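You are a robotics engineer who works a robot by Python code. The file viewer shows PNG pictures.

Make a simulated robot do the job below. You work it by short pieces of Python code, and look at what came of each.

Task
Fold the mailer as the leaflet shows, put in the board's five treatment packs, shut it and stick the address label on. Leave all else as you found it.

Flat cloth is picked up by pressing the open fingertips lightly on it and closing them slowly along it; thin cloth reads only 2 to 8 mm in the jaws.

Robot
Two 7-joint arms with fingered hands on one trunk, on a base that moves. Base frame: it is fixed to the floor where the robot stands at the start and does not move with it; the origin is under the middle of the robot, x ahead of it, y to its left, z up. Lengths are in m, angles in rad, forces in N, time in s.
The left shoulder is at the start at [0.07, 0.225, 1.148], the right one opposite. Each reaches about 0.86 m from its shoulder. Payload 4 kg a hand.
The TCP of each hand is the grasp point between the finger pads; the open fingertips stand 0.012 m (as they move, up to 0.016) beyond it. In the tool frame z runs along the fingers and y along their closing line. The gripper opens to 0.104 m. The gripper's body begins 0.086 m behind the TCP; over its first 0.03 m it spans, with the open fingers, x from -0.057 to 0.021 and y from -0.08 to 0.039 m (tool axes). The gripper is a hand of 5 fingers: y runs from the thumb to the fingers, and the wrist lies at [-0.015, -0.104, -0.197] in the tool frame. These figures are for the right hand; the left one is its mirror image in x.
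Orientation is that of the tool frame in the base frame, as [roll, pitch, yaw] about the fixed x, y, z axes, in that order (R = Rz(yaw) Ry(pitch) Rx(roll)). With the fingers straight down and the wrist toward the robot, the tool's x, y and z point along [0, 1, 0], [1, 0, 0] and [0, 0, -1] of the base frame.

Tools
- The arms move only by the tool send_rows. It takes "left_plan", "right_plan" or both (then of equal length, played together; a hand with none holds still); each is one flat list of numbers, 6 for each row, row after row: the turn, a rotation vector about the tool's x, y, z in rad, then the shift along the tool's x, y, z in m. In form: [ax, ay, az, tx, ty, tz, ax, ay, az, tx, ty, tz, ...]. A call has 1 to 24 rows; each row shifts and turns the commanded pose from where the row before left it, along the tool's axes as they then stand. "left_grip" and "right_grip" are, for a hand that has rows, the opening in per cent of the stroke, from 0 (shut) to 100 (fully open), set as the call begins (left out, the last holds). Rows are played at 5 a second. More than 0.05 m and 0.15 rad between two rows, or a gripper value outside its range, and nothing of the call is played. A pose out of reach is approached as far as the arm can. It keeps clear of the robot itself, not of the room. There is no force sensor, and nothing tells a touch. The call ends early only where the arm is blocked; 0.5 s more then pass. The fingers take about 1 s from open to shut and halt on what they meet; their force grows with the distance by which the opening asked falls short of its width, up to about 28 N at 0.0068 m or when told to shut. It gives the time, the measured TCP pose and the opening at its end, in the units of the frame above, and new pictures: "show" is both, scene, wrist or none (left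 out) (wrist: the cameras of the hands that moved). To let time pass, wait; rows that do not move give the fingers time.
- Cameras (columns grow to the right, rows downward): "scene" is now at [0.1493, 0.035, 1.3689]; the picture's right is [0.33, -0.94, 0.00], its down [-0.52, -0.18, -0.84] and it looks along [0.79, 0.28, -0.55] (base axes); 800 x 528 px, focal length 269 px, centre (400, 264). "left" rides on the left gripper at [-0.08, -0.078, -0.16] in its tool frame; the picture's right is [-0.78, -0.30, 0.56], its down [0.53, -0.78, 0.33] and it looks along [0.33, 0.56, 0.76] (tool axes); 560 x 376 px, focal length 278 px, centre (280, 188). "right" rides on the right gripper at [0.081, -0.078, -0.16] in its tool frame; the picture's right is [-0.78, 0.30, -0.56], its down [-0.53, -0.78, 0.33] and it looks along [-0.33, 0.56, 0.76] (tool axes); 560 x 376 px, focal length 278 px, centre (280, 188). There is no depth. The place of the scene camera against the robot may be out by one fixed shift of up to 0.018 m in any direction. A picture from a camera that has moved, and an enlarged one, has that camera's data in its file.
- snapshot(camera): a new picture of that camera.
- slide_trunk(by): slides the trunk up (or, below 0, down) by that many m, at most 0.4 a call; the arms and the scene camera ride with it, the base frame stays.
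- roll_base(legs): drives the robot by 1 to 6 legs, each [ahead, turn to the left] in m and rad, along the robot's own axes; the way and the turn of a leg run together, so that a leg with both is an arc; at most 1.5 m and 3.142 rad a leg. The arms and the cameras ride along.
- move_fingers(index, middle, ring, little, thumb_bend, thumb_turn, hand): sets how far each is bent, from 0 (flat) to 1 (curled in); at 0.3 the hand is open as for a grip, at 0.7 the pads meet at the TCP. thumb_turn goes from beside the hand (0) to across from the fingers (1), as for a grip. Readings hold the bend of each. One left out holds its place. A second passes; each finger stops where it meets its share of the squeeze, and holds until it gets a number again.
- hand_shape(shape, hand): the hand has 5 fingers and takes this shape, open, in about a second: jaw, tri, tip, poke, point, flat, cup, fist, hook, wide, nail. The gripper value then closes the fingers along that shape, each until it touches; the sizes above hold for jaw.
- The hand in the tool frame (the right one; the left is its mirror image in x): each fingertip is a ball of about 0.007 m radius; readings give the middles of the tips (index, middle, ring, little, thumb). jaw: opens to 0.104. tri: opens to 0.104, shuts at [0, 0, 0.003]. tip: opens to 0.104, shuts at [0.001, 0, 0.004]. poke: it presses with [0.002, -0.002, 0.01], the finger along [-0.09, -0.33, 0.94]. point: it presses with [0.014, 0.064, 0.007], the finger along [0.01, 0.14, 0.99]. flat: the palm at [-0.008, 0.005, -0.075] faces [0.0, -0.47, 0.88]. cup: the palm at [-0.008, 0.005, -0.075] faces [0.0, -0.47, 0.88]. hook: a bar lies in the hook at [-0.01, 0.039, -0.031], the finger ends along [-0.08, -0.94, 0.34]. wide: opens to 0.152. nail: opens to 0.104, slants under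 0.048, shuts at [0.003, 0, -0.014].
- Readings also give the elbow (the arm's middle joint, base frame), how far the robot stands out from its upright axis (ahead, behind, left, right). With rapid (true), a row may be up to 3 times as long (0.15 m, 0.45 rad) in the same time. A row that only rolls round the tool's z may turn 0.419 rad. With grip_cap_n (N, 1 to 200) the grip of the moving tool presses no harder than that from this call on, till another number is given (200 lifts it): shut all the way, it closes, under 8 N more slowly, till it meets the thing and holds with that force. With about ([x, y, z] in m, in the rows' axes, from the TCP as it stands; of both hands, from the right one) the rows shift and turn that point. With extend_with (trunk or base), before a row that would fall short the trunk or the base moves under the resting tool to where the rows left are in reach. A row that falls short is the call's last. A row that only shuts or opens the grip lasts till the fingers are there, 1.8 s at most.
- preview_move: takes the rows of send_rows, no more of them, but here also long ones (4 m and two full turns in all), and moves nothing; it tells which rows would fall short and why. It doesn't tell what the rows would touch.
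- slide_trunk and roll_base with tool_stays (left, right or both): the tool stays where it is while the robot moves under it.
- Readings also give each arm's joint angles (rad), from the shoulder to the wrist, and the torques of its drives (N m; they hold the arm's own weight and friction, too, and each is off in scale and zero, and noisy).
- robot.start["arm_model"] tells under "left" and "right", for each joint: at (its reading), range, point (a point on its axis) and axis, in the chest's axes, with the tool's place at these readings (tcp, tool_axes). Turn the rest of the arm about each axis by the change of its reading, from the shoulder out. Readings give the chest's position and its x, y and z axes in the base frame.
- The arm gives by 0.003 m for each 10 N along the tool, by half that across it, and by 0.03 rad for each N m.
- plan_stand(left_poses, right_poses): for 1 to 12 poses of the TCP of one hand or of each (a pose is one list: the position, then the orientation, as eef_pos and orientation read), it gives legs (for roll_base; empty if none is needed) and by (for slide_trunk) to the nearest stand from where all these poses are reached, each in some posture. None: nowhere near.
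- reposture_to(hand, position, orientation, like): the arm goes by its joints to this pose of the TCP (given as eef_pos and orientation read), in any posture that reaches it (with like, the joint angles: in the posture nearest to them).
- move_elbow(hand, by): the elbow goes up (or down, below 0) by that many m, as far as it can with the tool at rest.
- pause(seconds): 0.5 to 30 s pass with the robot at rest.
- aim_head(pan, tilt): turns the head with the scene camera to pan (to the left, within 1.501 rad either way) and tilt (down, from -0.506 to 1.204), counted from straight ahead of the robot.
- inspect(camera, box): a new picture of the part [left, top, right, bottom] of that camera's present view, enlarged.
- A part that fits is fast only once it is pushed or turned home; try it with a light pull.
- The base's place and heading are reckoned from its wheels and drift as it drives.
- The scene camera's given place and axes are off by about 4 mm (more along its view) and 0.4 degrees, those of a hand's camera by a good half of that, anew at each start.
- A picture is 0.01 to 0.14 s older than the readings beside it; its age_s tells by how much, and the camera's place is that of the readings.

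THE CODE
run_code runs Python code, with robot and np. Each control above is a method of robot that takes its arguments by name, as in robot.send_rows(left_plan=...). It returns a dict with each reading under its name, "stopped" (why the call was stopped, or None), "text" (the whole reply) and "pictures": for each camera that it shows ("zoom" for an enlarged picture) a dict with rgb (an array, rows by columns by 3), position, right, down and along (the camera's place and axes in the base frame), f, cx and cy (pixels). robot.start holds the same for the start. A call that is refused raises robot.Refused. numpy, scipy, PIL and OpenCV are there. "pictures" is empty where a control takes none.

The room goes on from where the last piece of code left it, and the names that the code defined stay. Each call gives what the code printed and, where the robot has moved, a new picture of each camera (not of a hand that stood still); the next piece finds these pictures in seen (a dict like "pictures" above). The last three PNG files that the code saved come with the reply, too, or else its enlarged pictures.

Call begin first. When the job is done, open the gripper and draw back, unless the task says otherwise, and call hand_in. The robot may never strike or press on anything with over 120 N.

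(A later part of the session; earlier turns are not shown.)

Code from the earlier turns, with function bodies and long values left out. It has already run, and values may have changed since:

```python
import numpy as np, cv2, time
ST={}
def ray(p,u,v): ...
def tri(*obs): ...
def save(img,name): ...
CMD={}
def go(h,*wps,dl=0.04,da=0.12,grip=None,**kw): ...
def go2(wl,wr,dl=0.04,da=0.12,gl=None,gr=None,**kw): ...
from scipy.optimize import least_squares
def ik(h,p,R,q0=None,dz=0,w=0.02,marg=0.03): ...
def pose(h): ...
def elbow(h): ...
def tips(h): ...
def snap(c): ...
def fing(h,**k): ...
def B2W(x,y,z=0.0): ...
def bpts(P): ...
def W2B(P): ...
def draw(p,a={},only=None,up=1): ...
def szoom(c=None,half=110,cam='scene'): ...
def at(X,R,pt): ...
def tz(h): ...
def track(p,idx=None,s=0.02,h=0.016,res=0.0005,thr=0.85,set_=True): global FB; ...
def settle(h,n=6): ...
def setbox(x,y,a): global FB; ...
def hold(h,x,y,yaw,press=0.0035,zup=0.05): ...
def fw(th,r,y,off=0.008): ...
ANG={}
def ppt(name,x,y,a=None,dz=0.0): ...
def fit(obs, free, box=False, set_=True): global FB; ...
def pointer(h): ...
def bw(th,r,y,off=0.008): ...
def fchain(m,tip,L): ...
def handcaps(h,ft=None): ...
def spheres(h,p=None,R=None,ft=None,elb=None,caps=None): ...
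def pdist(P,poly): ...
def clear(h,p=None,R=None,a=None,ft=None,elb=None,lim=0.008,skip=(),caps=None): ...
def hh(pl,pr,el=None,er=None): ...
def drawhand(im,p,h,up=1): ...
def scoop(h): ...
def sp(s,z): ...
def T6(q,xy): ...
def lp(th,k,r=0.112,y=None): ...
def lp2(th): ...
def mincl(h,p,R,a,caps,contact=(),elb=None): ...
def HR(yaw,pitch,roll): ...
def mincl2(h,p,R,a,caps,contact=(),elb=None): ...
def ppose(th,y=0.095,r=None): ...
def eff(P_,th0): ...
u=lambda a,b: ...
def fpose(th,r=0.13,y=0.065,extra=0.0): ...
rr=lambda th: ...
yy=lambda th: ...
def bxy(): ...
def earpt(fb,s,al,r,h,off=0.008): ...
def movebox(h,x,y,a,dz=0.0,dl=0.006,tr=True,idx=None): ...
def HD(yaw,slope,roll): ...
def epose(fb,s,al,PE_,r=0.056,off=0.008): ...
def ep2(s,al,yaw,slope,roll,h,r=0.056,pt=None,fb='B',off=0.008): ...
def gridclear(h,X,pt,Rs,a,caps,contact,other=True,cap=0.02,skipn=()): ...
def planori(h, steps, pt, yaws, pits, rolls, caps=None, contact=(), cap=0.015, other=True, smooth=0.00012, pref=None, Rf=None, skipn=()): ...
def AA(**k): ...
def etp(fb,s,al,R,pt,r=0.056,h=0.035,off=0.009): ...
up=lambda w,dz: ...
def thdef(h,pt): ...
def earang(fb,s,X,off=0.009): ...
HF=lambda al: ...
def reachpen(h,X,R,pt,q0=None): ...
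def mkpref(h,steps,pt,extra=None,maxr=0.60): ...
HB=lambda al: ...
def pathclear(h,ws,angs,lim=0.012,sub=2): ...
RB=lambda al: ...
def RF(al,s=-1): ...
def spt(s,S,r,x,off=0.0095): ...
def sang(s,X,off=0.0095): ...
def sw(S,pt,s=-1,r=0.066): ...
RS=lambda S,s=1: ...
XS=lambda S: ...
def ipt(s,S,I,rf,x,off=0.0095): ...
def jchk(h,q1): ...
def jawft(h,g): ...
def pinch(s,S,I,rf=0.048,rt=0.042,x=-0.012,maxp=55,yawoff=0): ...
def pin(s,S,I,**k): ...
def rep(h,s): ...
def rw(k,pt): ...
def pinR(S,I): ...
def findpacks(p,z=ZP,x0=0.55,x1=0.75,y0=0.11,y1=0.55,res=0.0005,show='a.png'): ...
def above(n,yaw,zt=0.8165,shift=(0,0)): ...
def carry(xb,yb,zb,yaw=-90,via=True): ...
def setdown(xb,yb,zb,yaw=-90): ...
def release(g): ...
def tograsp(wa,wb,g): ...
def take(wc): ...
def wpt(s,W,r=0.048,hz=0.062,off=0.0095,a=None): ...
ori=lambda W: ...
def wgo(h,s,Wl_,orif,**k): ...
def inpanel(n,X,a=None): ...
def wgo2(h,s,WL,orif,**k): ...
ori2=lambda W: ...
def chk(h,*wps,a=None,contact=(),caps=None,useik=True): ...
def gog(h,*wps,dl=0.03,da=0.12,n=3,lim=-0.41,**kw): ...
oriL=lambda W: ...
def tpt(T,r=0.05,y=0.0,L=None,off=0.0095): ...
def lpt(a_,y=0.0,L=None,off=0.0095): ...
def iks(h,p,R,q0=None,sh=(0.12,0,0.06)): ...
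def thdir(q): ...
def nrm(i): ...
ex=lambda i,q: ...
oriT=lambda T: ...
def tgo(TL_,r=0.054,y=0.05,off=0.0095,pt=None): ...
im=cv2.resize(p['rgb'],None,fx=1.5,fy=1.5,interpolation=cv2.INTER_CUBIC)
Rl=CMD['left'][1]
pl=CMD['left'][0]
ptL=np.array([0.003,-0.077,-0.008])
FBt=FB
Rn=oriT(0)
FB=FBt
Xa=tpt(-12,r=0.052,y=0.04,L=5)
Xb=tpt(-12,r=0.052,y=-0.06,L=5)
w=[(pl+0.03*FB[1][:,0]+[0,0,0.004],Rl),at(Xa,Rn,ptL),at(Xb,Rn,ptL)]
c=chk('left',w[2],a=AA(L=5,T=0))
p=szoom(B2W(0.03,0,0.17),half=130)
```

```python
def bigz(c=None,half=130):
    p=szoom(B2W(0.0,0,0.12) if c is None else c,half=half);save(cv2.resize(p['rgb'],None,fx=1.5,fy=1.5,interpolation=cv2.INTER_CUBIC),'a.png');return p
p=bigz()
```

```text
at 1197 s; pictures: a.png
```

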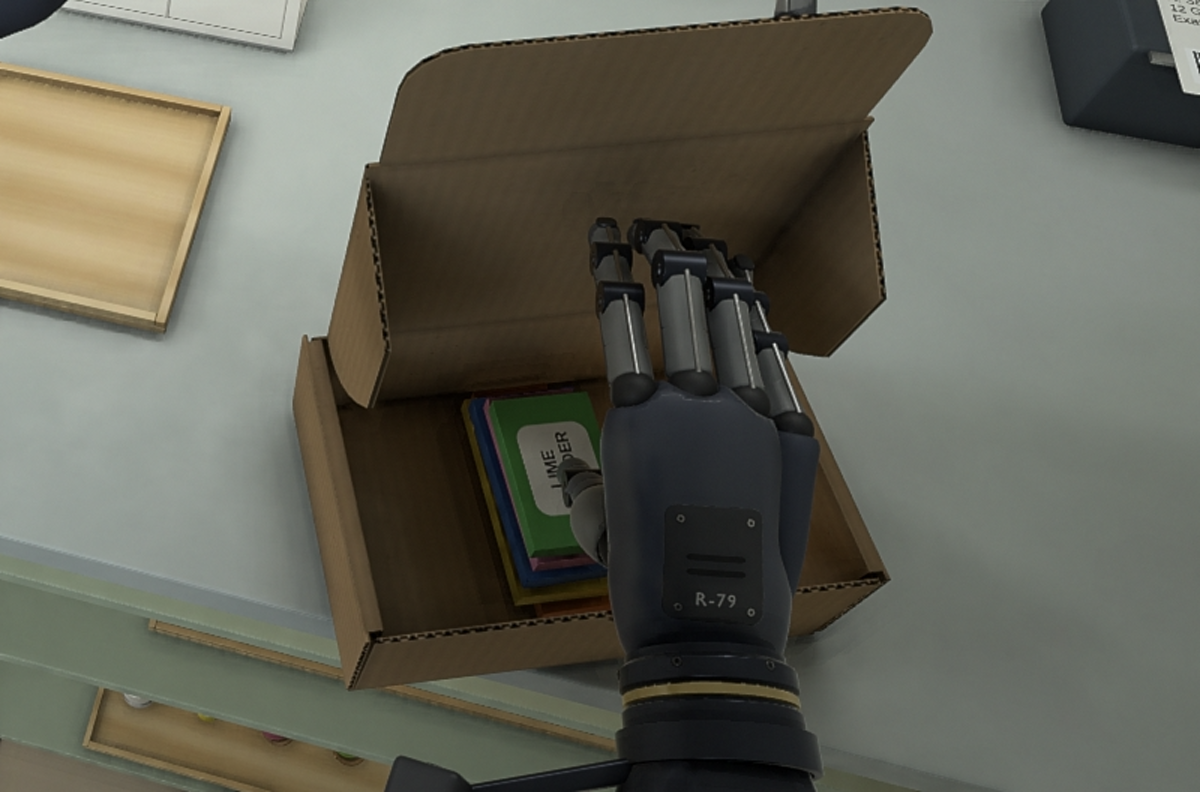

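```python
fit([(p,'F',-151,114,*u(372,640)),(p,'F',-151,-114,*u(886,577)),(p,'base',-75,116,*u(349,688)),(p,'L',299,106,*u(367,165)),(p,'L',299,-106,*u(873,119)),(p,'B',151,114,*u(309,339))],['L'],box=True)
ANG['T']=0
print('thumb in T',inpanel('T',tips('left')[4]),'right tips in L',[np.round(inpanel('L',t)).tolist() for t in tips('right')[:3]])
print(tips('left')[4],tips('right')[:3]); print(bpts([[-.077,.118,0],[-.077,-.118,0]]))
save(draw(p,ANG),'a.png')
```

```text
{'L': 7.2} box [ 0.5041 -0.0887] 21.42 res mm [1.5 2.3 1.3 0.7 1.1 2.8]
thumb in T [346.2766 -67.2415 -22.4958] right tips in L [[267.0, -1.0, 23.0], [267.0, -17.0, 25.0], [270.0, -33.0, 31.0]]
[ 0.6091 -0.1198  1.0765] [[ 0.5483 -0.0722  0.9938]
 [ 0.5527 -0.0881  0.9937]
 [ 0.5526 -0.1055  0.9968]]
[[ 0.3894 -0.007   0.8042]
 [ 0.4755 -0.2267  0.8042]]
at 1197 s; pictures: a.png
```

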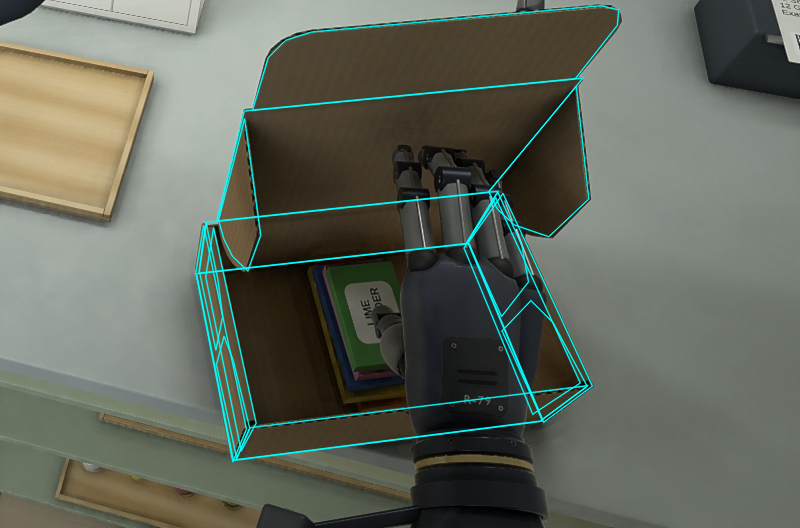

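```python
ptL=np.array(ST['left_fingertips'][4])
go('right',(CMD['right'][0]+[-0.004,0,0.014],CMD['right'][1]),dl=0.01,quiet=True)
Xp=B2W(-0.0775-0.012,0.085,0.05)
steps=[(Xp,ANG)]
ex=lambda i,q: 0.01*(1-thdir(q)@(FB[1]@np.array([0.7,0,-0.7])))
wp=planori('left',steps,ptL,range(-45,91,15),range(-15,76,15),range(-75,31,15),contact=('F','EFl'),pref=mkpref('left',steps,ptL,ex),cap=0.025)
for o in [(30,40,-30),(45,30,-40),(20,45,-20),(0,45,-15),(-15,45,-10)]:
    w_=at(Xp,HR(*o),ptL);q,e1,e2,pts=ik('left',*w_,[0.2,0.3,-0.3,2.0,0.3,-1.0,0.5])
    print(o,np.round(q,2),round(e1,3),np.round(pts[3],2),np.round(FB[1].T@thdir(o),2),clear('left',*w_,lim=0.03,elb=pts[3]),hh(w_,pose('right'),pts[3],elbow('right')))
```

```text
[ 30.  60. -75.] 20.7 th1/Sl [ 0.62  0.24 -2.07  1.77 -1.48 -1.95  2.29] [0.32 0.31 0.95]
(30, 40, -30) [-0.02 -0.03 -1.29  1.81 -1.51 -1.79  1.73] 0.0 [0.14 0.22 0.9 ] [ 0.24 -0.34 -0.9 ] {'th1/F': 18, 'th2/F': 6, 'th1/EFl': 27, 'th2/EFl': 24, 'mid2/Sl': 29, 'mid3/Sl': 30, 'th1/Sl': 28, 'th2/Sl': 26, 'th1/Il': 26, 'th2/Il': 22} (-45, 'cam', 'cuff')
(45, 30, -40) [-0.06 -0.06 -1.24  1.8  -1.49 -1.87  1.97] 0.0 [0.13 0.21 0.9 ] [ 0.27 -0.49 -0.83] {'mid2/F': 28, 'mid3/F': 29, 'th1/F': 18, 'th2/F': 6, 'mid2/EFl': 29, 'mid3/EFl': 30, 'th1/EFl': 26, 'th2/EFl': 24, 'idx2/Sl': 29, 'idx3/Sl': 30, 'mid2/Sl': 26, 'mid3/Sl': 27, 'th1/Sl': 27, 'th2/Sl': 26, 'th1/Il': 26, 'th2/Il': 22} (-23, 'cam', 'cuff')
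(20, 45, -20) [ 0.02 -0.05 -1.31  1.79 -1.51 -1.78  1.57] 0.0 [0.15 0.22 0.9 ] [ 0.25 -0.21 -0.94] {'th1/F': 18, 'th2/F': 6, 'th1/EFl': 29, 'th2/EFl': 24, 'th1/Sl': 30, 'th2/Sl': 26, 'th1/Il': 28, 'th2/Il': 22} (-44, 'cam', 'wrist')
(0, 45, -15) [-0.03  0.06 -1.27  1.92 -1.42 -1.47  1.46] 0.0 [0.14 0.25 0.89] [ 0.18 -0.21 -0.96] {'th1/F': 17, 'th2/F': 6, 'th1/EFl': 26, 'th2/EFl': 24, 'th1/Sl': 27, 'th2/Sl': 26, 'th1/Il': 25, 'th2/Il': 22} (-49, 'cam', 'fore')
(-15, 45, -10) [-0.07  0.11 -1.21  1.99 -1.34 -1.24  1.33] 0.0 [0.13 0.27 0.9 ] [ 0.15 -0.19 -0.97] {'th1/F': 16, 'th2/F': 6, 'th1/EFl': 24, 'th2/EFl': 24, 'th1/Sl': 25, 'th2/Sl': 26, 'th1/Il': 23, 'th2/Il': 22} (-38, 'cam', 'fore')
at 1198 s; pictures: scene, right
```

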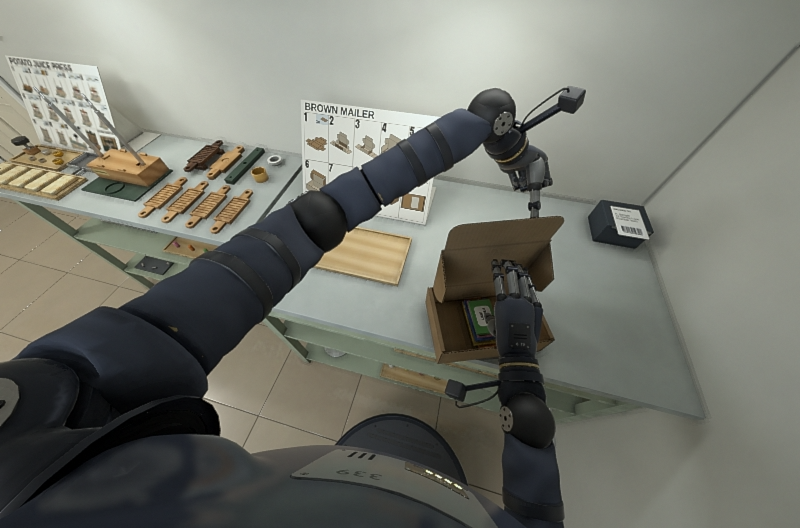

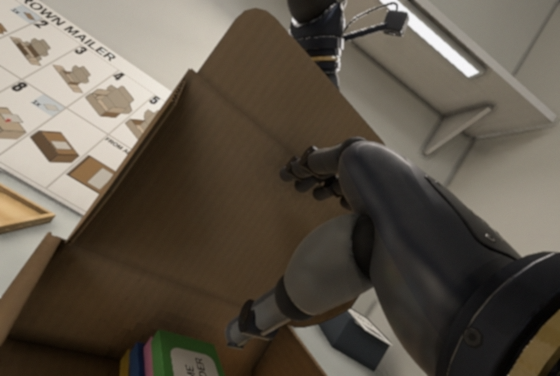

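```python
RsW=CMD['right'][1];RlW=CMD['left'][1];fR=np.array(ST['right_fingertips'])
def supp(y,a_,L,R):
    # place right hand so the leading fingertip just touches the lid's inner face; middle tip at y
    p,R=at(lpt(a_,y,L=L,off=-0.007),R,fR[1]);d=min(inpanel('L',R@f+p,AA(L=L))[2] for f in fR[:3])-7
    n=(lpt(a_,y,L=L,off=0.001)-lpt(a_,y,L=L,off=0));return p+n*d,R
b0=bxy();print(b0)
wl=[];wr=[];FBs=[(b0[0],b0[1],b0[2],9,0),(b0[0],b0[1],b0[2],13,4),(0.512,-0.087,17,13,6),(0.520,-0.085,12,13,6)]
for x,y,a_,L,T in FBs:
    setbox(x,y,a_);wl.append(at(tpt(T,r=0.055,y=-0.075,L=L,off=0.011),RlW,ptL));wr.append(supp(0.003,0.13,13,RsW))
    print(np.round(wl[-1][0],3),np.round(wr[-1][0],3),clear('left',*wl[-1],a=AA(L=L,T=T),lim=0.01),clear('right',*wr[-1],a=AA(L=L,T=T),lim=0.01))
setbox(*b0)
go2(wl,wr,dl=0.005)
setbox(*FBs[-1][:3]);p=bigz();save(draw(p,AA(L=13,T=6)),'b.png')
```

```text
(np.float64(0.504128799667528), np.float64(-0.08871666069327667), np.float64(21.415439161154087))
[ 0.664 -0.163  1.063] [ 0.511 -0.064  0.959] {'th2/T': 3} {'idx3/L': 9}
[ 0.647 -0.169  1.061] [ 0.511 -0.064  0.959] {'th2/T': 3} {'idx3/L': 0, 'mid2/L': 7, 'mid3/L': 2, 'rng3/L': 8, 'mid2/T': 7, 'mid3/T': 7}
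[ 0.649 -0.174  1.061] [ 0.521 -0.065  0.959] {'th2/T': 3} {'idx3/L': 0, 'mid2/L': 6, 'mid3/L': 0, 'rng3/L': 5, 'mid2/T': 6, 'mid3/T': 6}
[ 0.652 -0.177  1.061] [ 0.531 -0.067  0.959] {'th2/T': 3} {'idx3/L': 1, 'mid2/L': 5, 'mid3/L': 0, 'rng3/L': 3, 'mid2/T': 5, 'mid3/T': 6, 'rng3/T': 10}
left at [ 0.648  -0.179   1.0581] err mm [-3.8 -1.8 -3.1] rot [ 0.002  0.001 -0.004] w 0.0731 elb [0.46 0.22 1.14]
right at [ 0.5294 -0.0658  0.9592] err mm [-1.8  1.5  0.3] rot [-0.004 -0.002  0.003] w 0.1008 elb [ 0.01 -0.18  0.93]
at 1201 s; pictures: scene, right, left, a.png, b.png
```

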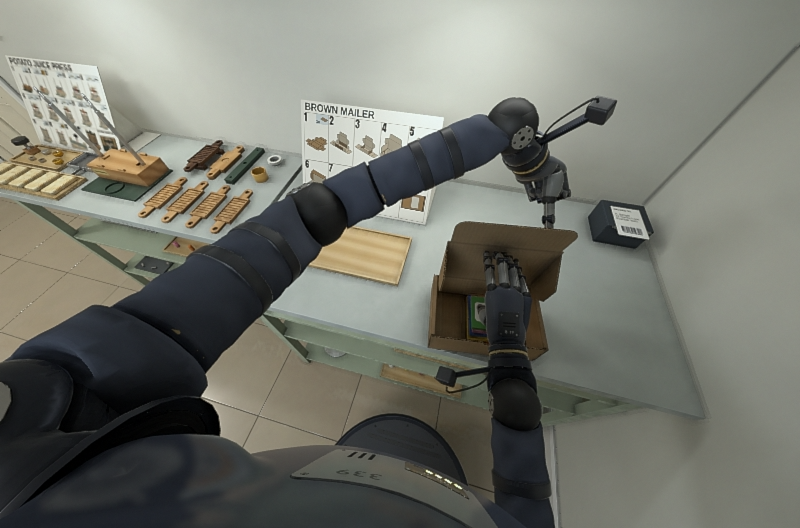

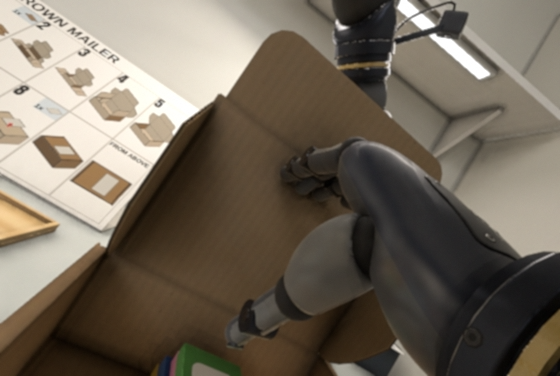

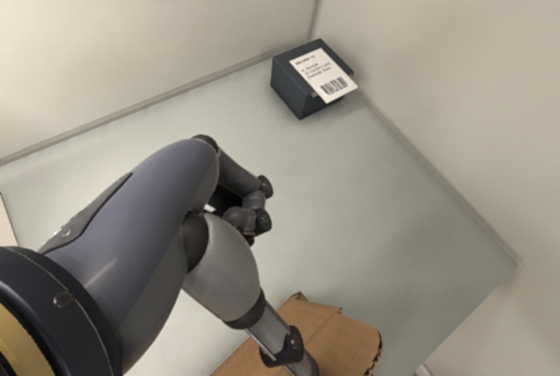

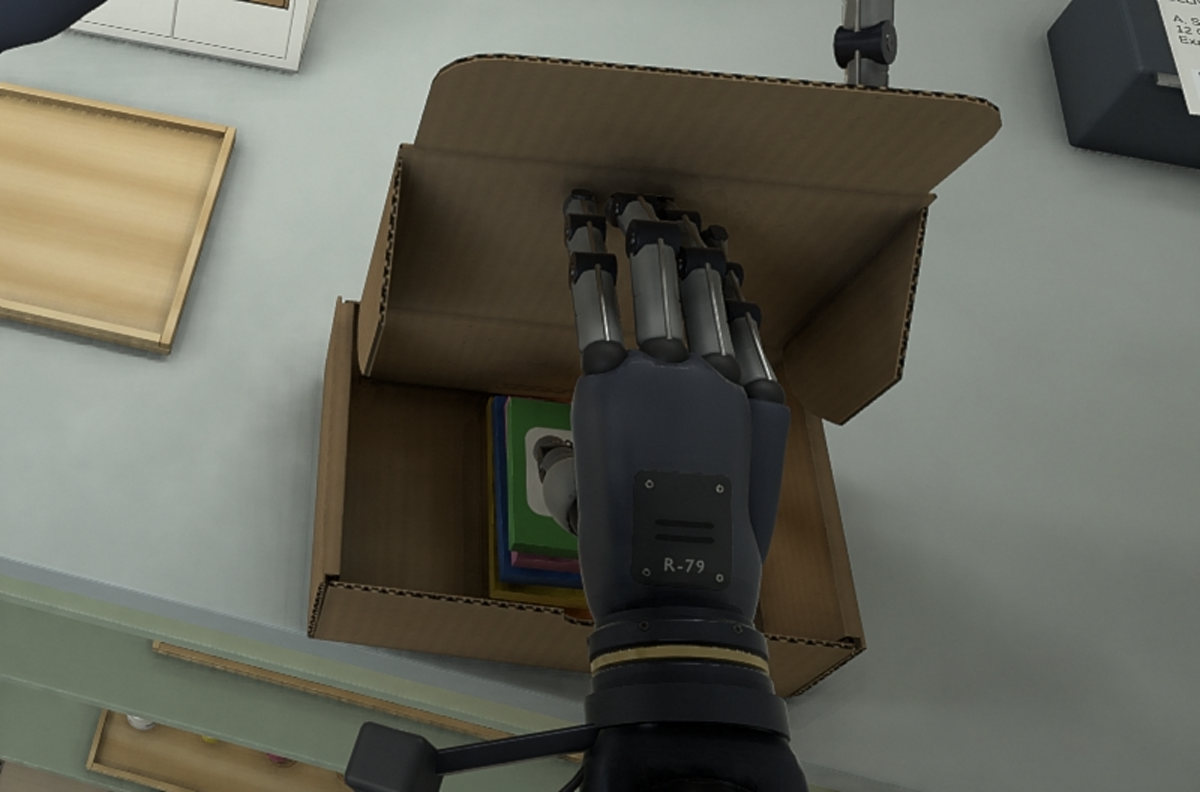

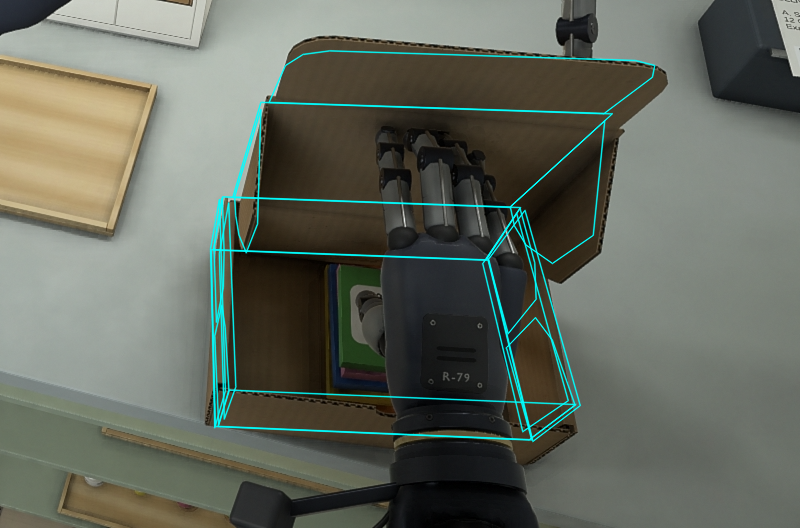

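```python
def fitbox(p,fl,fr,bl=None,ll=None,lr=None,extra=[],free=['L']):
    o=[(p,'F',-151,114,*u(*fl)),(p,'F',-151,-114,*u(*fr))]
    if bl: o.append((p,'base',-75,116,*u(*bl)))
    if ll: o.append((p,'L',299,106,*u(*ll)))
    if lr: o.append((p,'L',299,-106,*u(*lr)))
    fit(o+[(p,n,x,y,*u(a,b)) for n,x,y,a,b in extra],free,box=True)
fitbox(p,(326,580),(863,647),(310,636),(400,144),(936,196),[('B',151,114,342,300),('T',369,80,487,56),('T',369,-80,965,97)],['L','T'])
print('thumb in T',inpanel('T',tips('left')[4]),'right tips in L',[np.round(inpanel('L',t)).tolist() for t in tips('right')[:3]],ST['left_fingertips'][4])
save(draw(p,ANG),'a.png')
```

```text
{'L': 11.2, 'T': 2.8} box [ 0.511  -0.0852] 7.55 res mm [2.  3.5 1.4 0.9 0.6 2.1 4.4 0.1]
thumb in T [344.856  -65.3798 -14.0671] right tips in L [[281.0, 24.0, 6.0], [280.0, 6.0, 5.0], [283.0, -9.0, 6.0]] [0.0113, -0.0768, -0.0089]
at 1201 s; pictures: a.png
```

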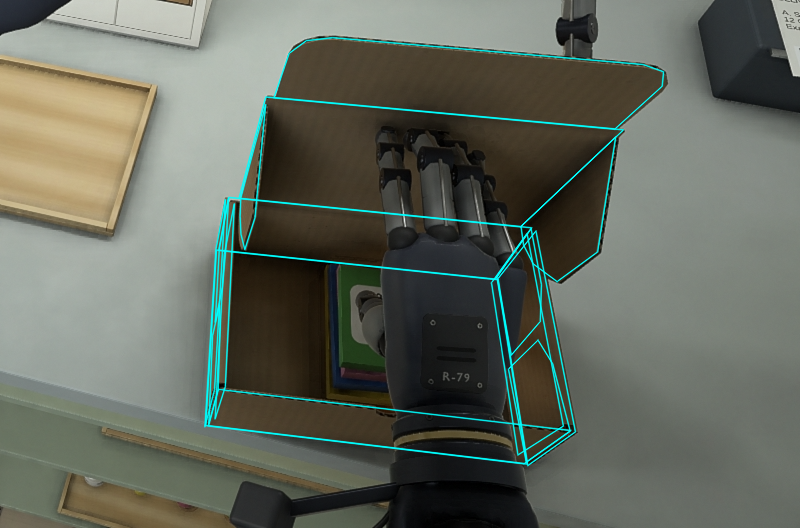

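```python
ptL=np.array([0.003,-0.077,-0.008]);pl,Rl=CMD['left']
w=[(pl+0.022*FB[1][:,0]+[0,0,0.004],Rl),at(tpt(-14,r=0.056,y=-0.05,L=7),oriT(0),ptL),at(tpt(-14,r=0.056,y=0.002,L=7),oriT(0),ptL)]
go('left',*w,dl=0.012)
p0=szoom(B2W(0.0,0,0.12),half=130); save(draw(p0,AA(L=7,T=0)),'b.png')
tgo([(0,9),(3,13),(12,15),(22,16)],r=0.056,y=0.002,off=0.012,pt=np.array([0.007,-0.075,-0.007]))
p=bigz()
```

```text
left at [ 0.6654 -0.0918  1.0592] err mm [-3.5  0.6 -1.7] rot [0.002 0.    0.001] w 0.0731 elb [0.46 0.3  1.14]
left at [ 0.6051 -0.0972  1.0706] err mm [-1.7 -0.5 -0.5] rot [ 0.     0.005 -0.003] w 0.0735 elb [0.45 0.32 1.14]
thumb [ 17.  -4. 278.] want [ 23.   2. 273.] [-0.0014, -0.0778, -0.0073]
right tips [[52.0, 24.0, 202.0], [54.0, 8.0, 201.0], [51.0, -9.0, 205.0]]
at 1207 s; pictures: scene, left, b.png, a.png
```

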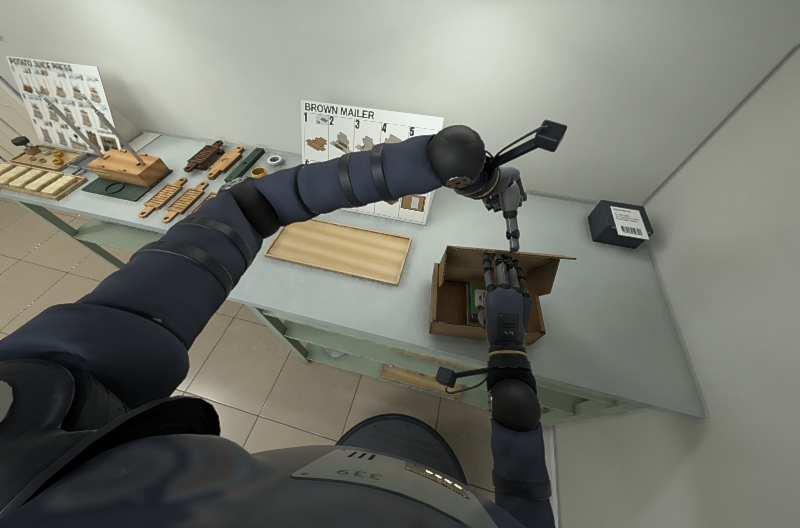

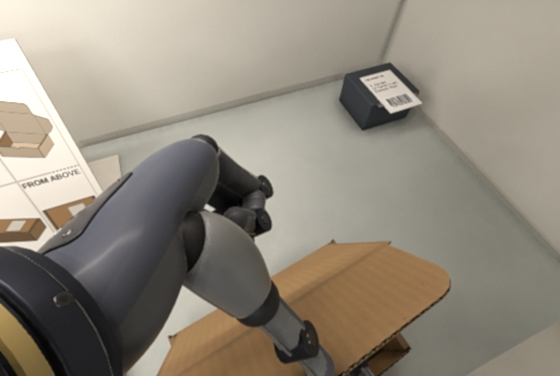

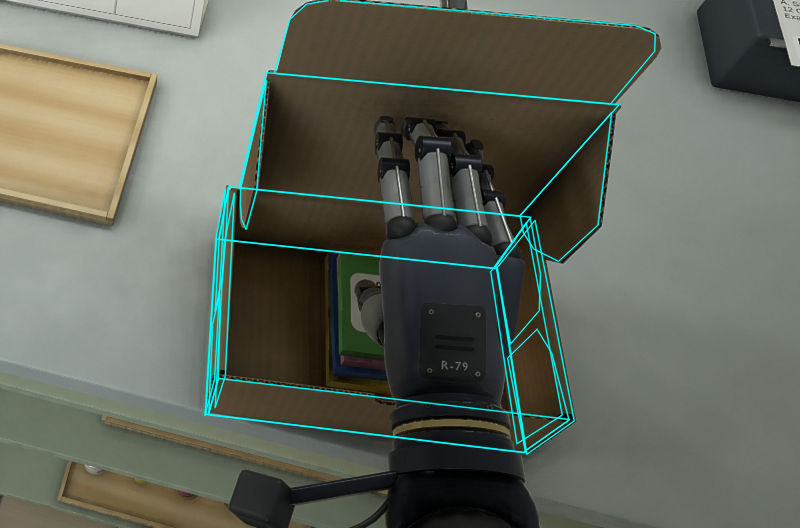

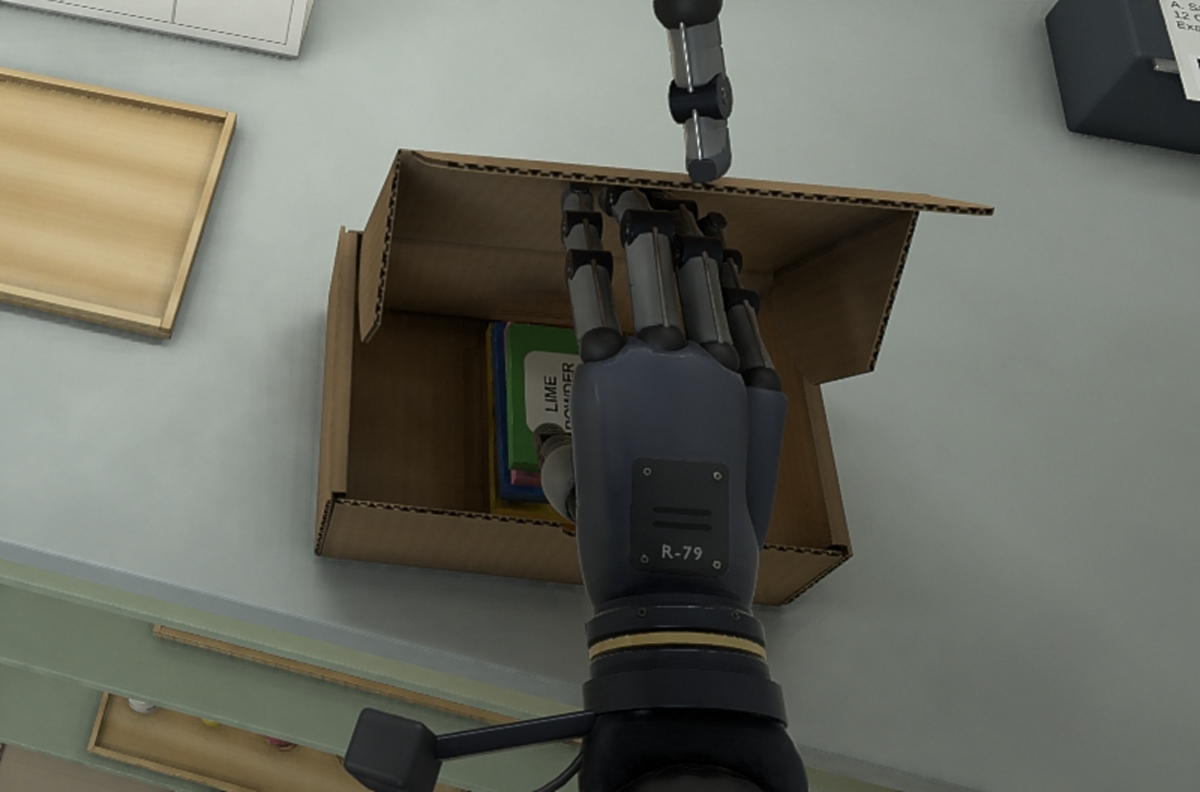

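```python
ANG.update(L=22,T=15)
fitbox(p,(332,497),(850,552),(316,553),(399,150),None,[('B',151,114,346,230),('T',369,80,449,165),('T',369,-80,978,211),('Wr',269,-173,872,371),('Wr',216,-173,815,385),('Wl',216,173,362,341)],['L','T','Wr','Wl'])
print('thumb in T',inpanel('T',tips('left')[4]),'right tips in L',[np.round(inpanel('L',t)).tolist() for t in tips('right')[:3]],ST['left_fingertips'][4])
print(clear('right',lim=0.015))
save(draw(p,ANG),'a.png')
```

```text
{'L': 25.9, 'T': 18.7, 'Wr': 94.9, 'Wl': 87.9} box [ 0.5448 -0.082 ] 7.57 res mm [ 1.1  3.8  2.   0.8  1.6 14.8 11.   1.1  0.4  0.8]
thumb in T [373.2143  -2.7356 -15.5309] right tips in L [[290.0, 25.0, 7.0], [289.0, 9.0, 5.0], [294.0, -8.0, 6.0]] [-0.0014, -0.0778, -0.0073]
{'idx2/L': 9, 'idx3/L': 0, 'mid2/L': 3, 'mid3/L': -2, 'rng2/L': 8, 'rng3/L': -1, 'lit3/L': 14, 'idx1/T': 15, 'idx2/T': 5, 'idx3/T': 3, 'mid1/T': 4, 'mid2/T': -4, 'mid3/T': -3, 'rng1/T': 9, 'rng2/T': 0, 'rng3/T': 1, 'lit3/T': 9}
at 1207 s; pictures: a.png
```

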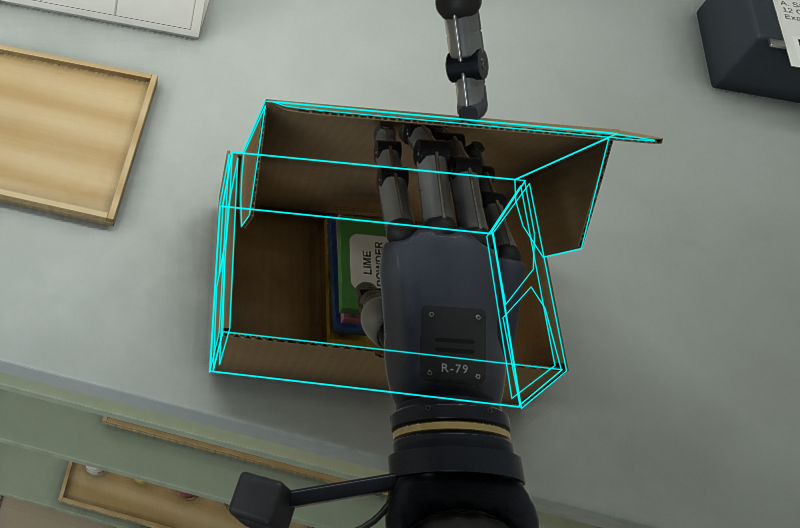

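```python
pl_=snap('left');pr_=snap('right')
save(drawhand(draw(pl_,ANG,up=2),pl_,'left',2),'a.png');save(draw(pr_,ANG,up=2),'b.png')
```

```text
at 1207 s; pictures: a.png, b.png
```

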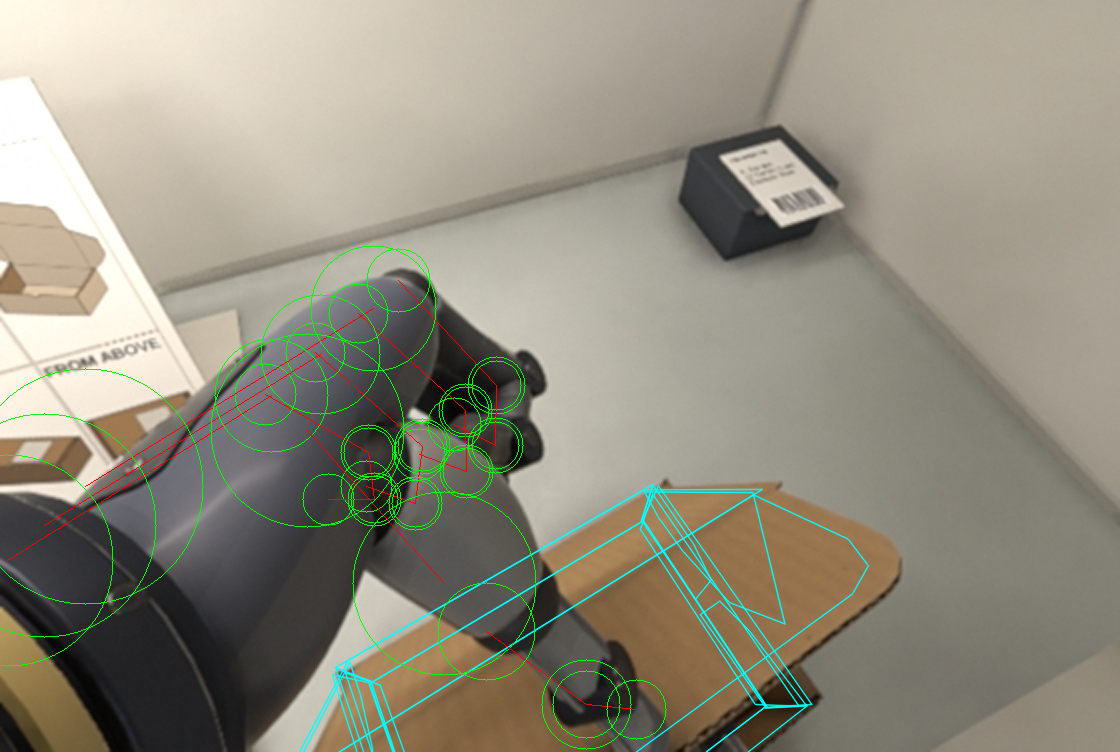

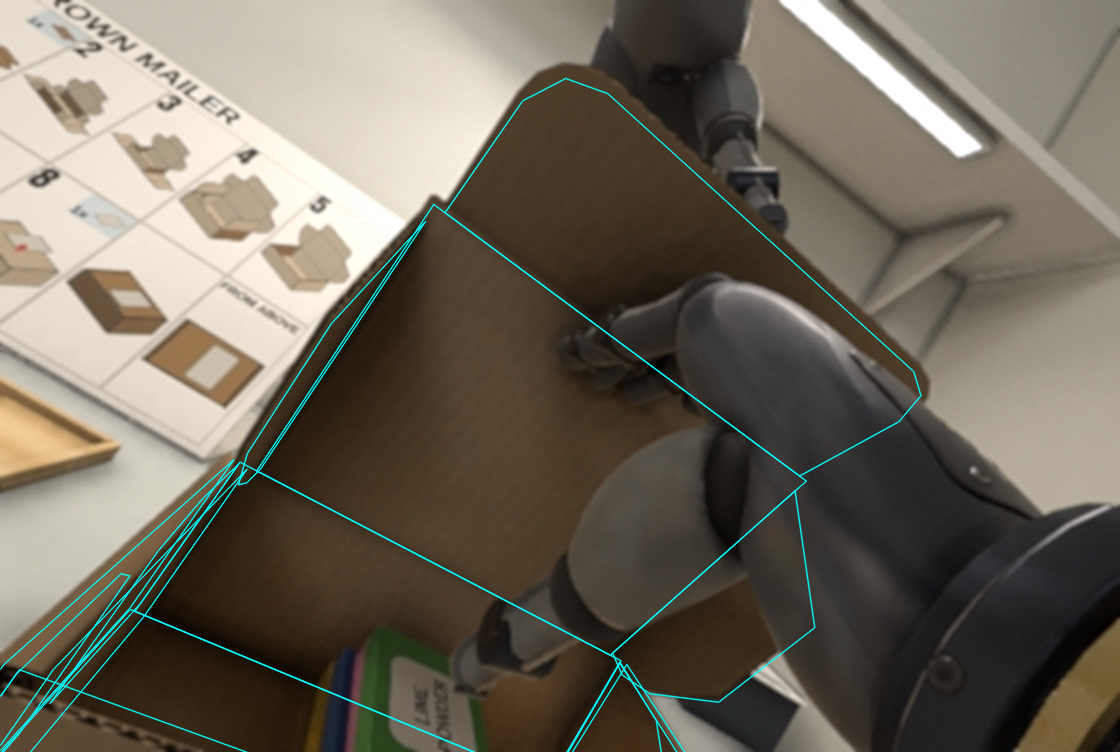

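```python
def line3(obs,guess):
    # line along the box y axis; obs (pic,u,v) -> (x,z) in box frame
    def f(q):
        o=[]
        for pic,a,b in obs:
            c,d=ray(pic,a,b);n=np.cross(d,FB[1][:,1]);n/=np.linalg.norm(n);o.append((B2W(q[0],0,q[1])-c)@n*1000)
        return o
    r=least_squares(f,guess);return np.round(r.x*1000,1),np.round(f(r.x),1)
print('tip',line3([(pr_,320,52.5),(pr_,400,125),(pr_,457,179),(pl_,440,300),(pl_,360,362),(p,*u(500,169)),(p,*u(950,209))],[0,0.26]),W2B(ppt('T',369,0)))
for nm,o,m in (('lid R',[(pl_,390.5,241.5),(p,*u(928,196))],('L',299,-106)),('lid L',[(pr_,218.5,98),(p,*u(399,150))],('L',299,106)),('B R',None,None)):
    if o: X,e=tri(*o);print(nm,np.round(W2B(X)*1000,1),e,np.round(W2B(ppt(*m))*1000,1))
print(np.round(W2B(tips('left')[4])*1000,1))
```

```text
tip (array([-29.8, 267.4]), array([ 0.8,  0.3,  1. ,  1. ,  1.7, -0.8, -1.4])) [-0.0256  0.      0.2644]
lid R [  18.5 -107.1  219.4] [0.0036, 0.0036] [  21.  -106.   212.1]
lid L [ 19.4 106.3 215.1] [0.0004, 0.0004] [ 21.  106.  212.1]
[-16.8  -2.7 277.9]
at 1207 s; pictures: none, as the robot has not moved
```

```python
def arcp(cx,cz,ang,r,off,y=0.0):
    t=np.radians(ang);return B2W(cx-r*np.sin(t)+off*np.cos(t),y,cz+r*np.cos(t)+off*np.sin(t))
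pt=np.array(ST['left_fingertips'][4]);pr,Rr=CMD['right']
wl=[at(arcp(0.019,0.216,a_,r,0.015,0.0),oriT(a_-18),pt) for a_,r in ((50,0.063),(57,0.057),(64,0.055))]
dn=FB[1]@np.array([0.39,0,-0.92])
wr=[(pr+dn*d,Rr) for d in (0.003,0.008,0.014)]
go2(wl,wr,dl=0.004,da=0.05)
print(np.round(W2B(tips('left')[4])*1000,1),np.round(W2B(arcp(0.019,0.216,64,0.055,0.015))*1000),ST['left_fingertips'][4])
p=bigz()
```

```text
left at [ 0.5957 -0.0856  1.0641] err mm [-3.4  0.3 -0.1] rot [ 0.006  0.008 -0.006] w 0.0727 elb [0.45 0.33 1.12]
right at [ 0.534  -0.0664  0.9449] err mm [-2.6  0.2 -1.1] rot [-0.006 -0.003 -0.002] w 0.1027 elb [ 0.02 -0.18  0.92]
[-23.5  10.5 249.3] [-24.  -0. 254.] [0.0095, -0.076, -0.0079]
at 1209 s; pictures: scene, right, left, a.png
```

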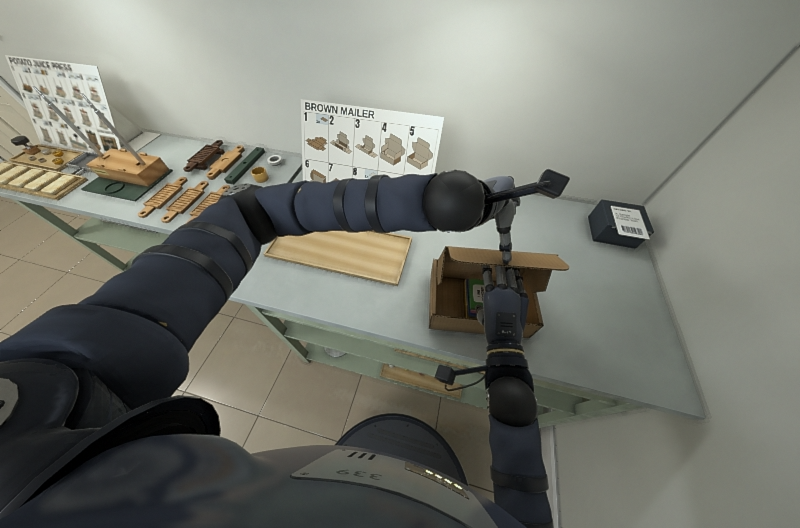

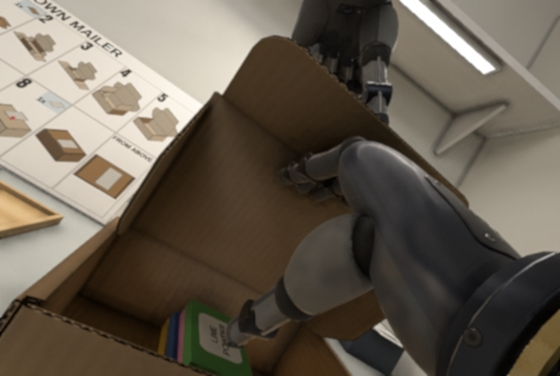

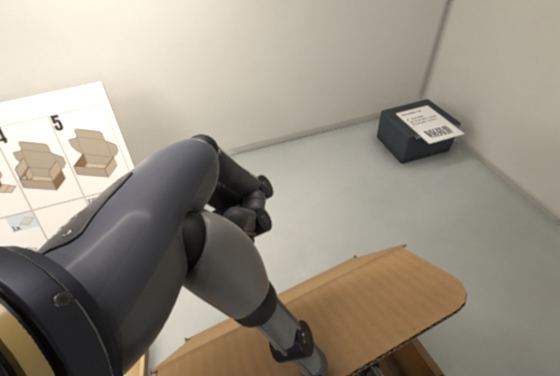

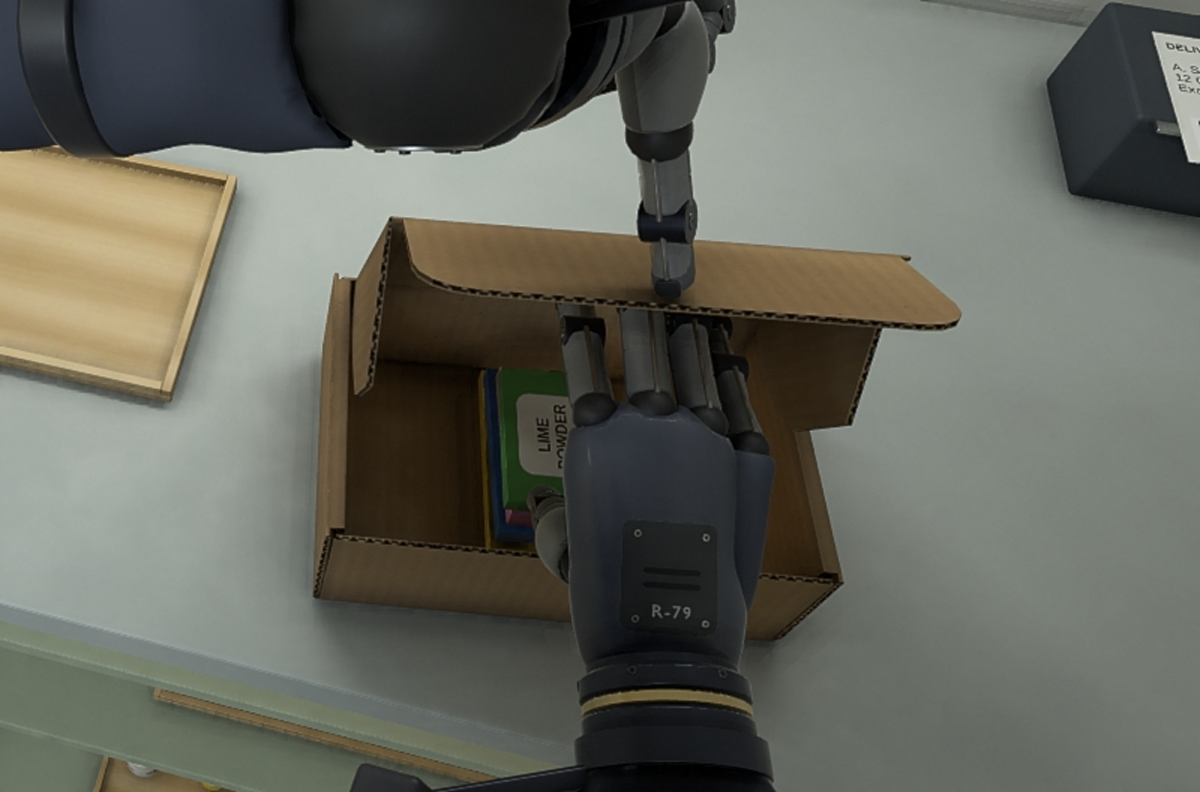

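```python
fitbox(p,(331,533),(842,582),(315,597),(391,217),(910,258),[('B',151,114,340,276),('Wr',216,-173,797,431),('Wr',269,-173,850,425),('Wl',216,173,357,394)],['L','Wr','Wl'])
pl_=seen_l=snap('left');pr_=snap('right')
tp=line3([(pr_,330,70),(pr_,400,131),(pl_,440,322),(pl_,380,354),(p,*u(500,295)),(p,*u(900,327))],[-0.04,0.24]);print('tip',tp)
cr=W2B(ppt('L',302,0))[[0,2]]*1000;d=tp[0]-cr;ang=np.degrees(np.arctan2(-d[0],d[1]));print('crease',cr,'len',np.linalg.norm(d),'ang',ang)
ANG['T']=ang-(ANG['L']+ANG['B']-90)
print(ANG['T'],'thumb in T',inpanel('T',tips('left')[4]),'right tips in L',[np.round(inpanel('L',t)).tolist() for t in tips('right')[:3]])
print(clear('right',lim=0.02),np.round(W2B(tips('right')[4])*1000))
save(draw(p,ANG),'a.png')
```

```text
{'L': 30.5, 'Wr': 96.3, 'Wl': 88.0} box [ 0.5584 -0.0779] 8.77 res mm [2.4 3.2 0.7 0.8 0.6 2.1 1.2 0.7 0.8]
tip (array([-51.6, 243.4]), array([ 0.8, -1. ,  0.6, -0.9,  0.1,  0.2]))
crease [  8.8258 209.7172] len 69.17952658797905 ang 60.86363365915966
33.2596585361992 thumb in T [361.0115   8.938  -13.7528] right tips in L [[282.0, 22.0, 9.0], [282.0, 4.0, 5.0], [285.0, -11.0, 8.0]]
{'th1/F': 14, 'th2/F': 15, 'idx2/L': 8, 'idx3/L': 2, 'mid2/L': -1, 'mid3/L': -2, 'rng2/L': 6, 'rng3/L': 1, 'lit3/L': 13, 'idx1/T': 10, 'idx2/T': 7, 'idx3/T': 8, 'mid1/T': -2, 'mid2/T': -3, 'mid3/T': -2, 'rng1/T': 5, 'rng2/T': 2, 'rng3/T': 3, 'lit2/T': 15, 'lit3/T': 10} [-52.  14.  89.]
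at 1209 s; pictures: a.png
```

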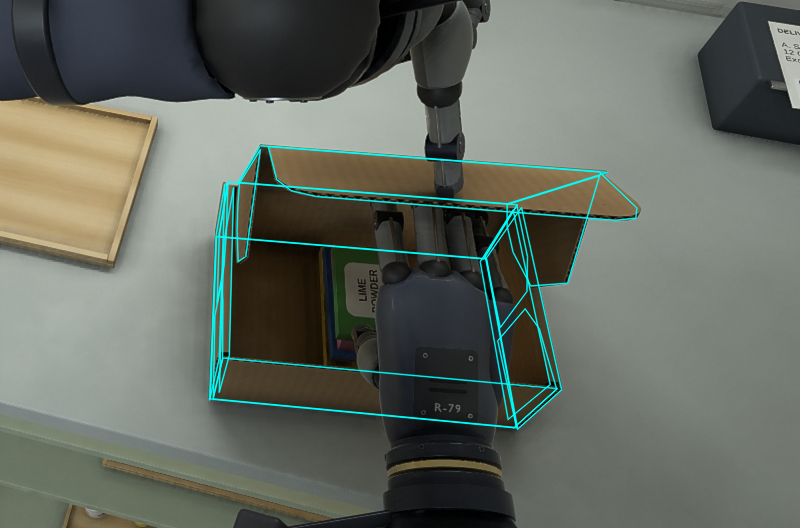

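```python
f0=np.array(ST['right_fingertips'])
fing('right',thumb_bend=0.58);settle('right');fR=np.array(ST['right_fingertips']);print(np.round((fR-f0)*1000,1))
for pit,a_ in ((66,0.122),(72,0.118),(76,0.112)):
    Rq=FB[1].T@np.eye(3);Rq=HR(1,pit,0);w_=supp(0.004,a_,30,Rq);q,e1,e2,pts=ik('right',*w_)
    print(pit,a_,np.round(w_[0],3),np.round(q,2),np.round(pts[3],2))
    for T in (55,65,75): print('   ',T,{k:v for k,v in clear('right',*w_,a=AA(L=30,T=T),lim=0.012,elb=pts[3]).items() if not k.endswith('/L')})
```

```text
[[ 0.   0.   0. ]
 [ 1.9 -2.2 -0.2]
 [ 0.   0.   0. ]
 [ 0.   0.   0. ]
 [ 4.8 34.   1.3]]
66 0.122 [ 0.545 -0.066  0.934] [-0.44 -0.09 -0.21  2.04 -0.32  0.17  0.15] [ 0.02 -0.17  0.92]
    55 {'idx1/T': 10, 'idx2/T': 11, 'mid1/T': -1, 'mid2/T': 0, 'mid3/T': 6, 'rng1/T': 5, 'rng2/T': 6, 'rng3/T': 9}
    65 {'idx1/T': 4, 'idx2/T': 5, 'idx3/T': 12, 'mid1/T': -6, 'mid2/T': -5, 'mid3/T': 5, 'rng1/T': -1, 'rng2/T': 0, 'rng3/T': 7, 'lit1/T': 10, 'lit2/T': 11}
    75 {'idx1/T': -6, 'idx2/T': -1, 'idx3/T': 9, 'mid1/T': -8, 'mid2/T': -8, 'mid3/T': 4, 'rng1/T': -7, 'rng2/T': -6, 'rng3/T': 4, 'lit1/T': -2, 'lit2/T': 2, 'lit3/T': 6, 'palm/T': 7}
72 0.118 [ 0.553 -0.064  0.928] [-0.4  -0.11 -0.18  1.93 -0.29  0.36  0.12] [ 0.03 -0.16  0.92]
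    55 {'mid1/T': 6, 'mid2/T': 7, 'mid3/T': 11}
    65 {'idx1/T': 12, 'mid1/T': 1, 'mid2/T': 2, 'mid3/T': 10, 'rng1/T': 7, 'rng2/T': 8}
    75 {'idx1/T': 5, 'idx2/T': 7, 'mid1/T': -4, 'mid2/T': -3, 'mid3/T': 9, 'rng1/T': 1, 'rng2/T': 2, 'rng3/T': 10, 'lit1/T': 10, 'lit2/T': 12}
76 0.112 [ 0.559 -0.063  0.921] [-0.37 -0.12 -0.16  1.83 -0.26  0.49  0.1 ] [ 0.04 -0.16  0.91]
    55 {'then/F': 5}
    65 {'then/F': 5, 'mid1/T': 9, 'mid2/T': 10}
    75 {'then/F': 5, 'mid1/T': 4, 'mid2/T': 5, 'rng1/T': 9, 'rng2/T': 10}
at 1211 s; pictures: scene, right
```

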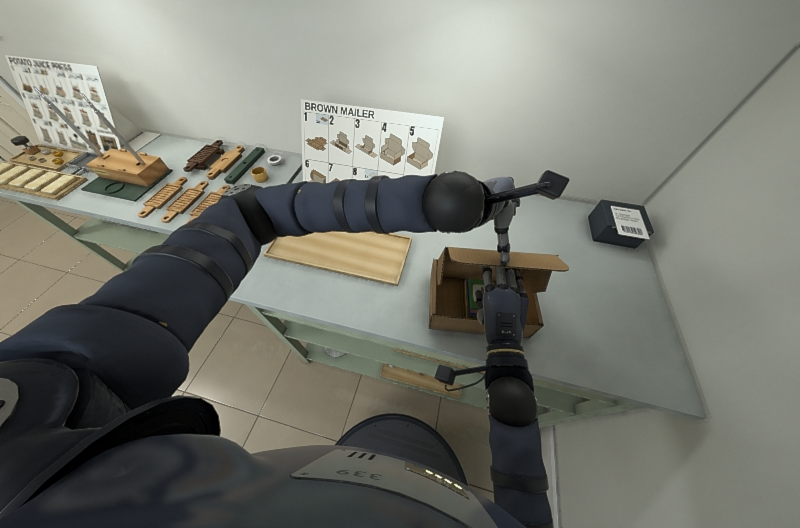

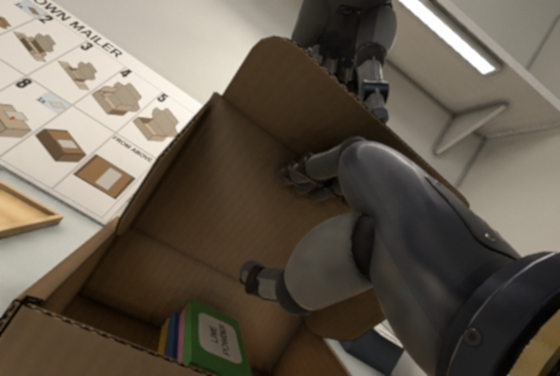

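```python
pt=np.array(ST['left_fingertips'][4])
cx,cz=0.0088,0.2097
wl=[at(arcp(cx,cz,a_,r,0.0138,0.005),oriT(a_-18),pt) for a_,r in ((67,0.060),(76,0.057),(86,0.055))]
wr=[supp(0.004,a_,30,HR(1,pit,0)) for a_,pit in ((0.126,63),(0.120,68),(0.116,72))]
go2(wl,wr,dl=0.004,da=0.04)
print(np.round(W2B(tips('left')[4])*1000,1),np.round(W2B(arcp(cx,cz,86,0.055,0.0138))*1000),ST['left_fingertips'][4],ST['right_joint angles'])
p=bigz()
```

```text
left at [ 0.5831 -0.0801  1.0552] err mm [-4.3 -1.9 -1.1] rot [-0.001  0.003 -0.002] w 0.0725 elb [0.45 0.3  1.12]
right at [ 0.5507 -0.0642  0.9266] err mm [-2.8  0.2  0.9] rot [-0.003 -0.002 -0.003] w 0.0673 elb [ 0.03 -0.17  0.91]
[-48.5  -2.1 227.1] [-45.  -0. 227.] [0.0038, -0.0761, -0.0066] [-0.403, -0.075, -0.213, 1.929, -0.141, 0.358, -0.012]
at 1213 s; pictures: scene, right, left, a.png
```

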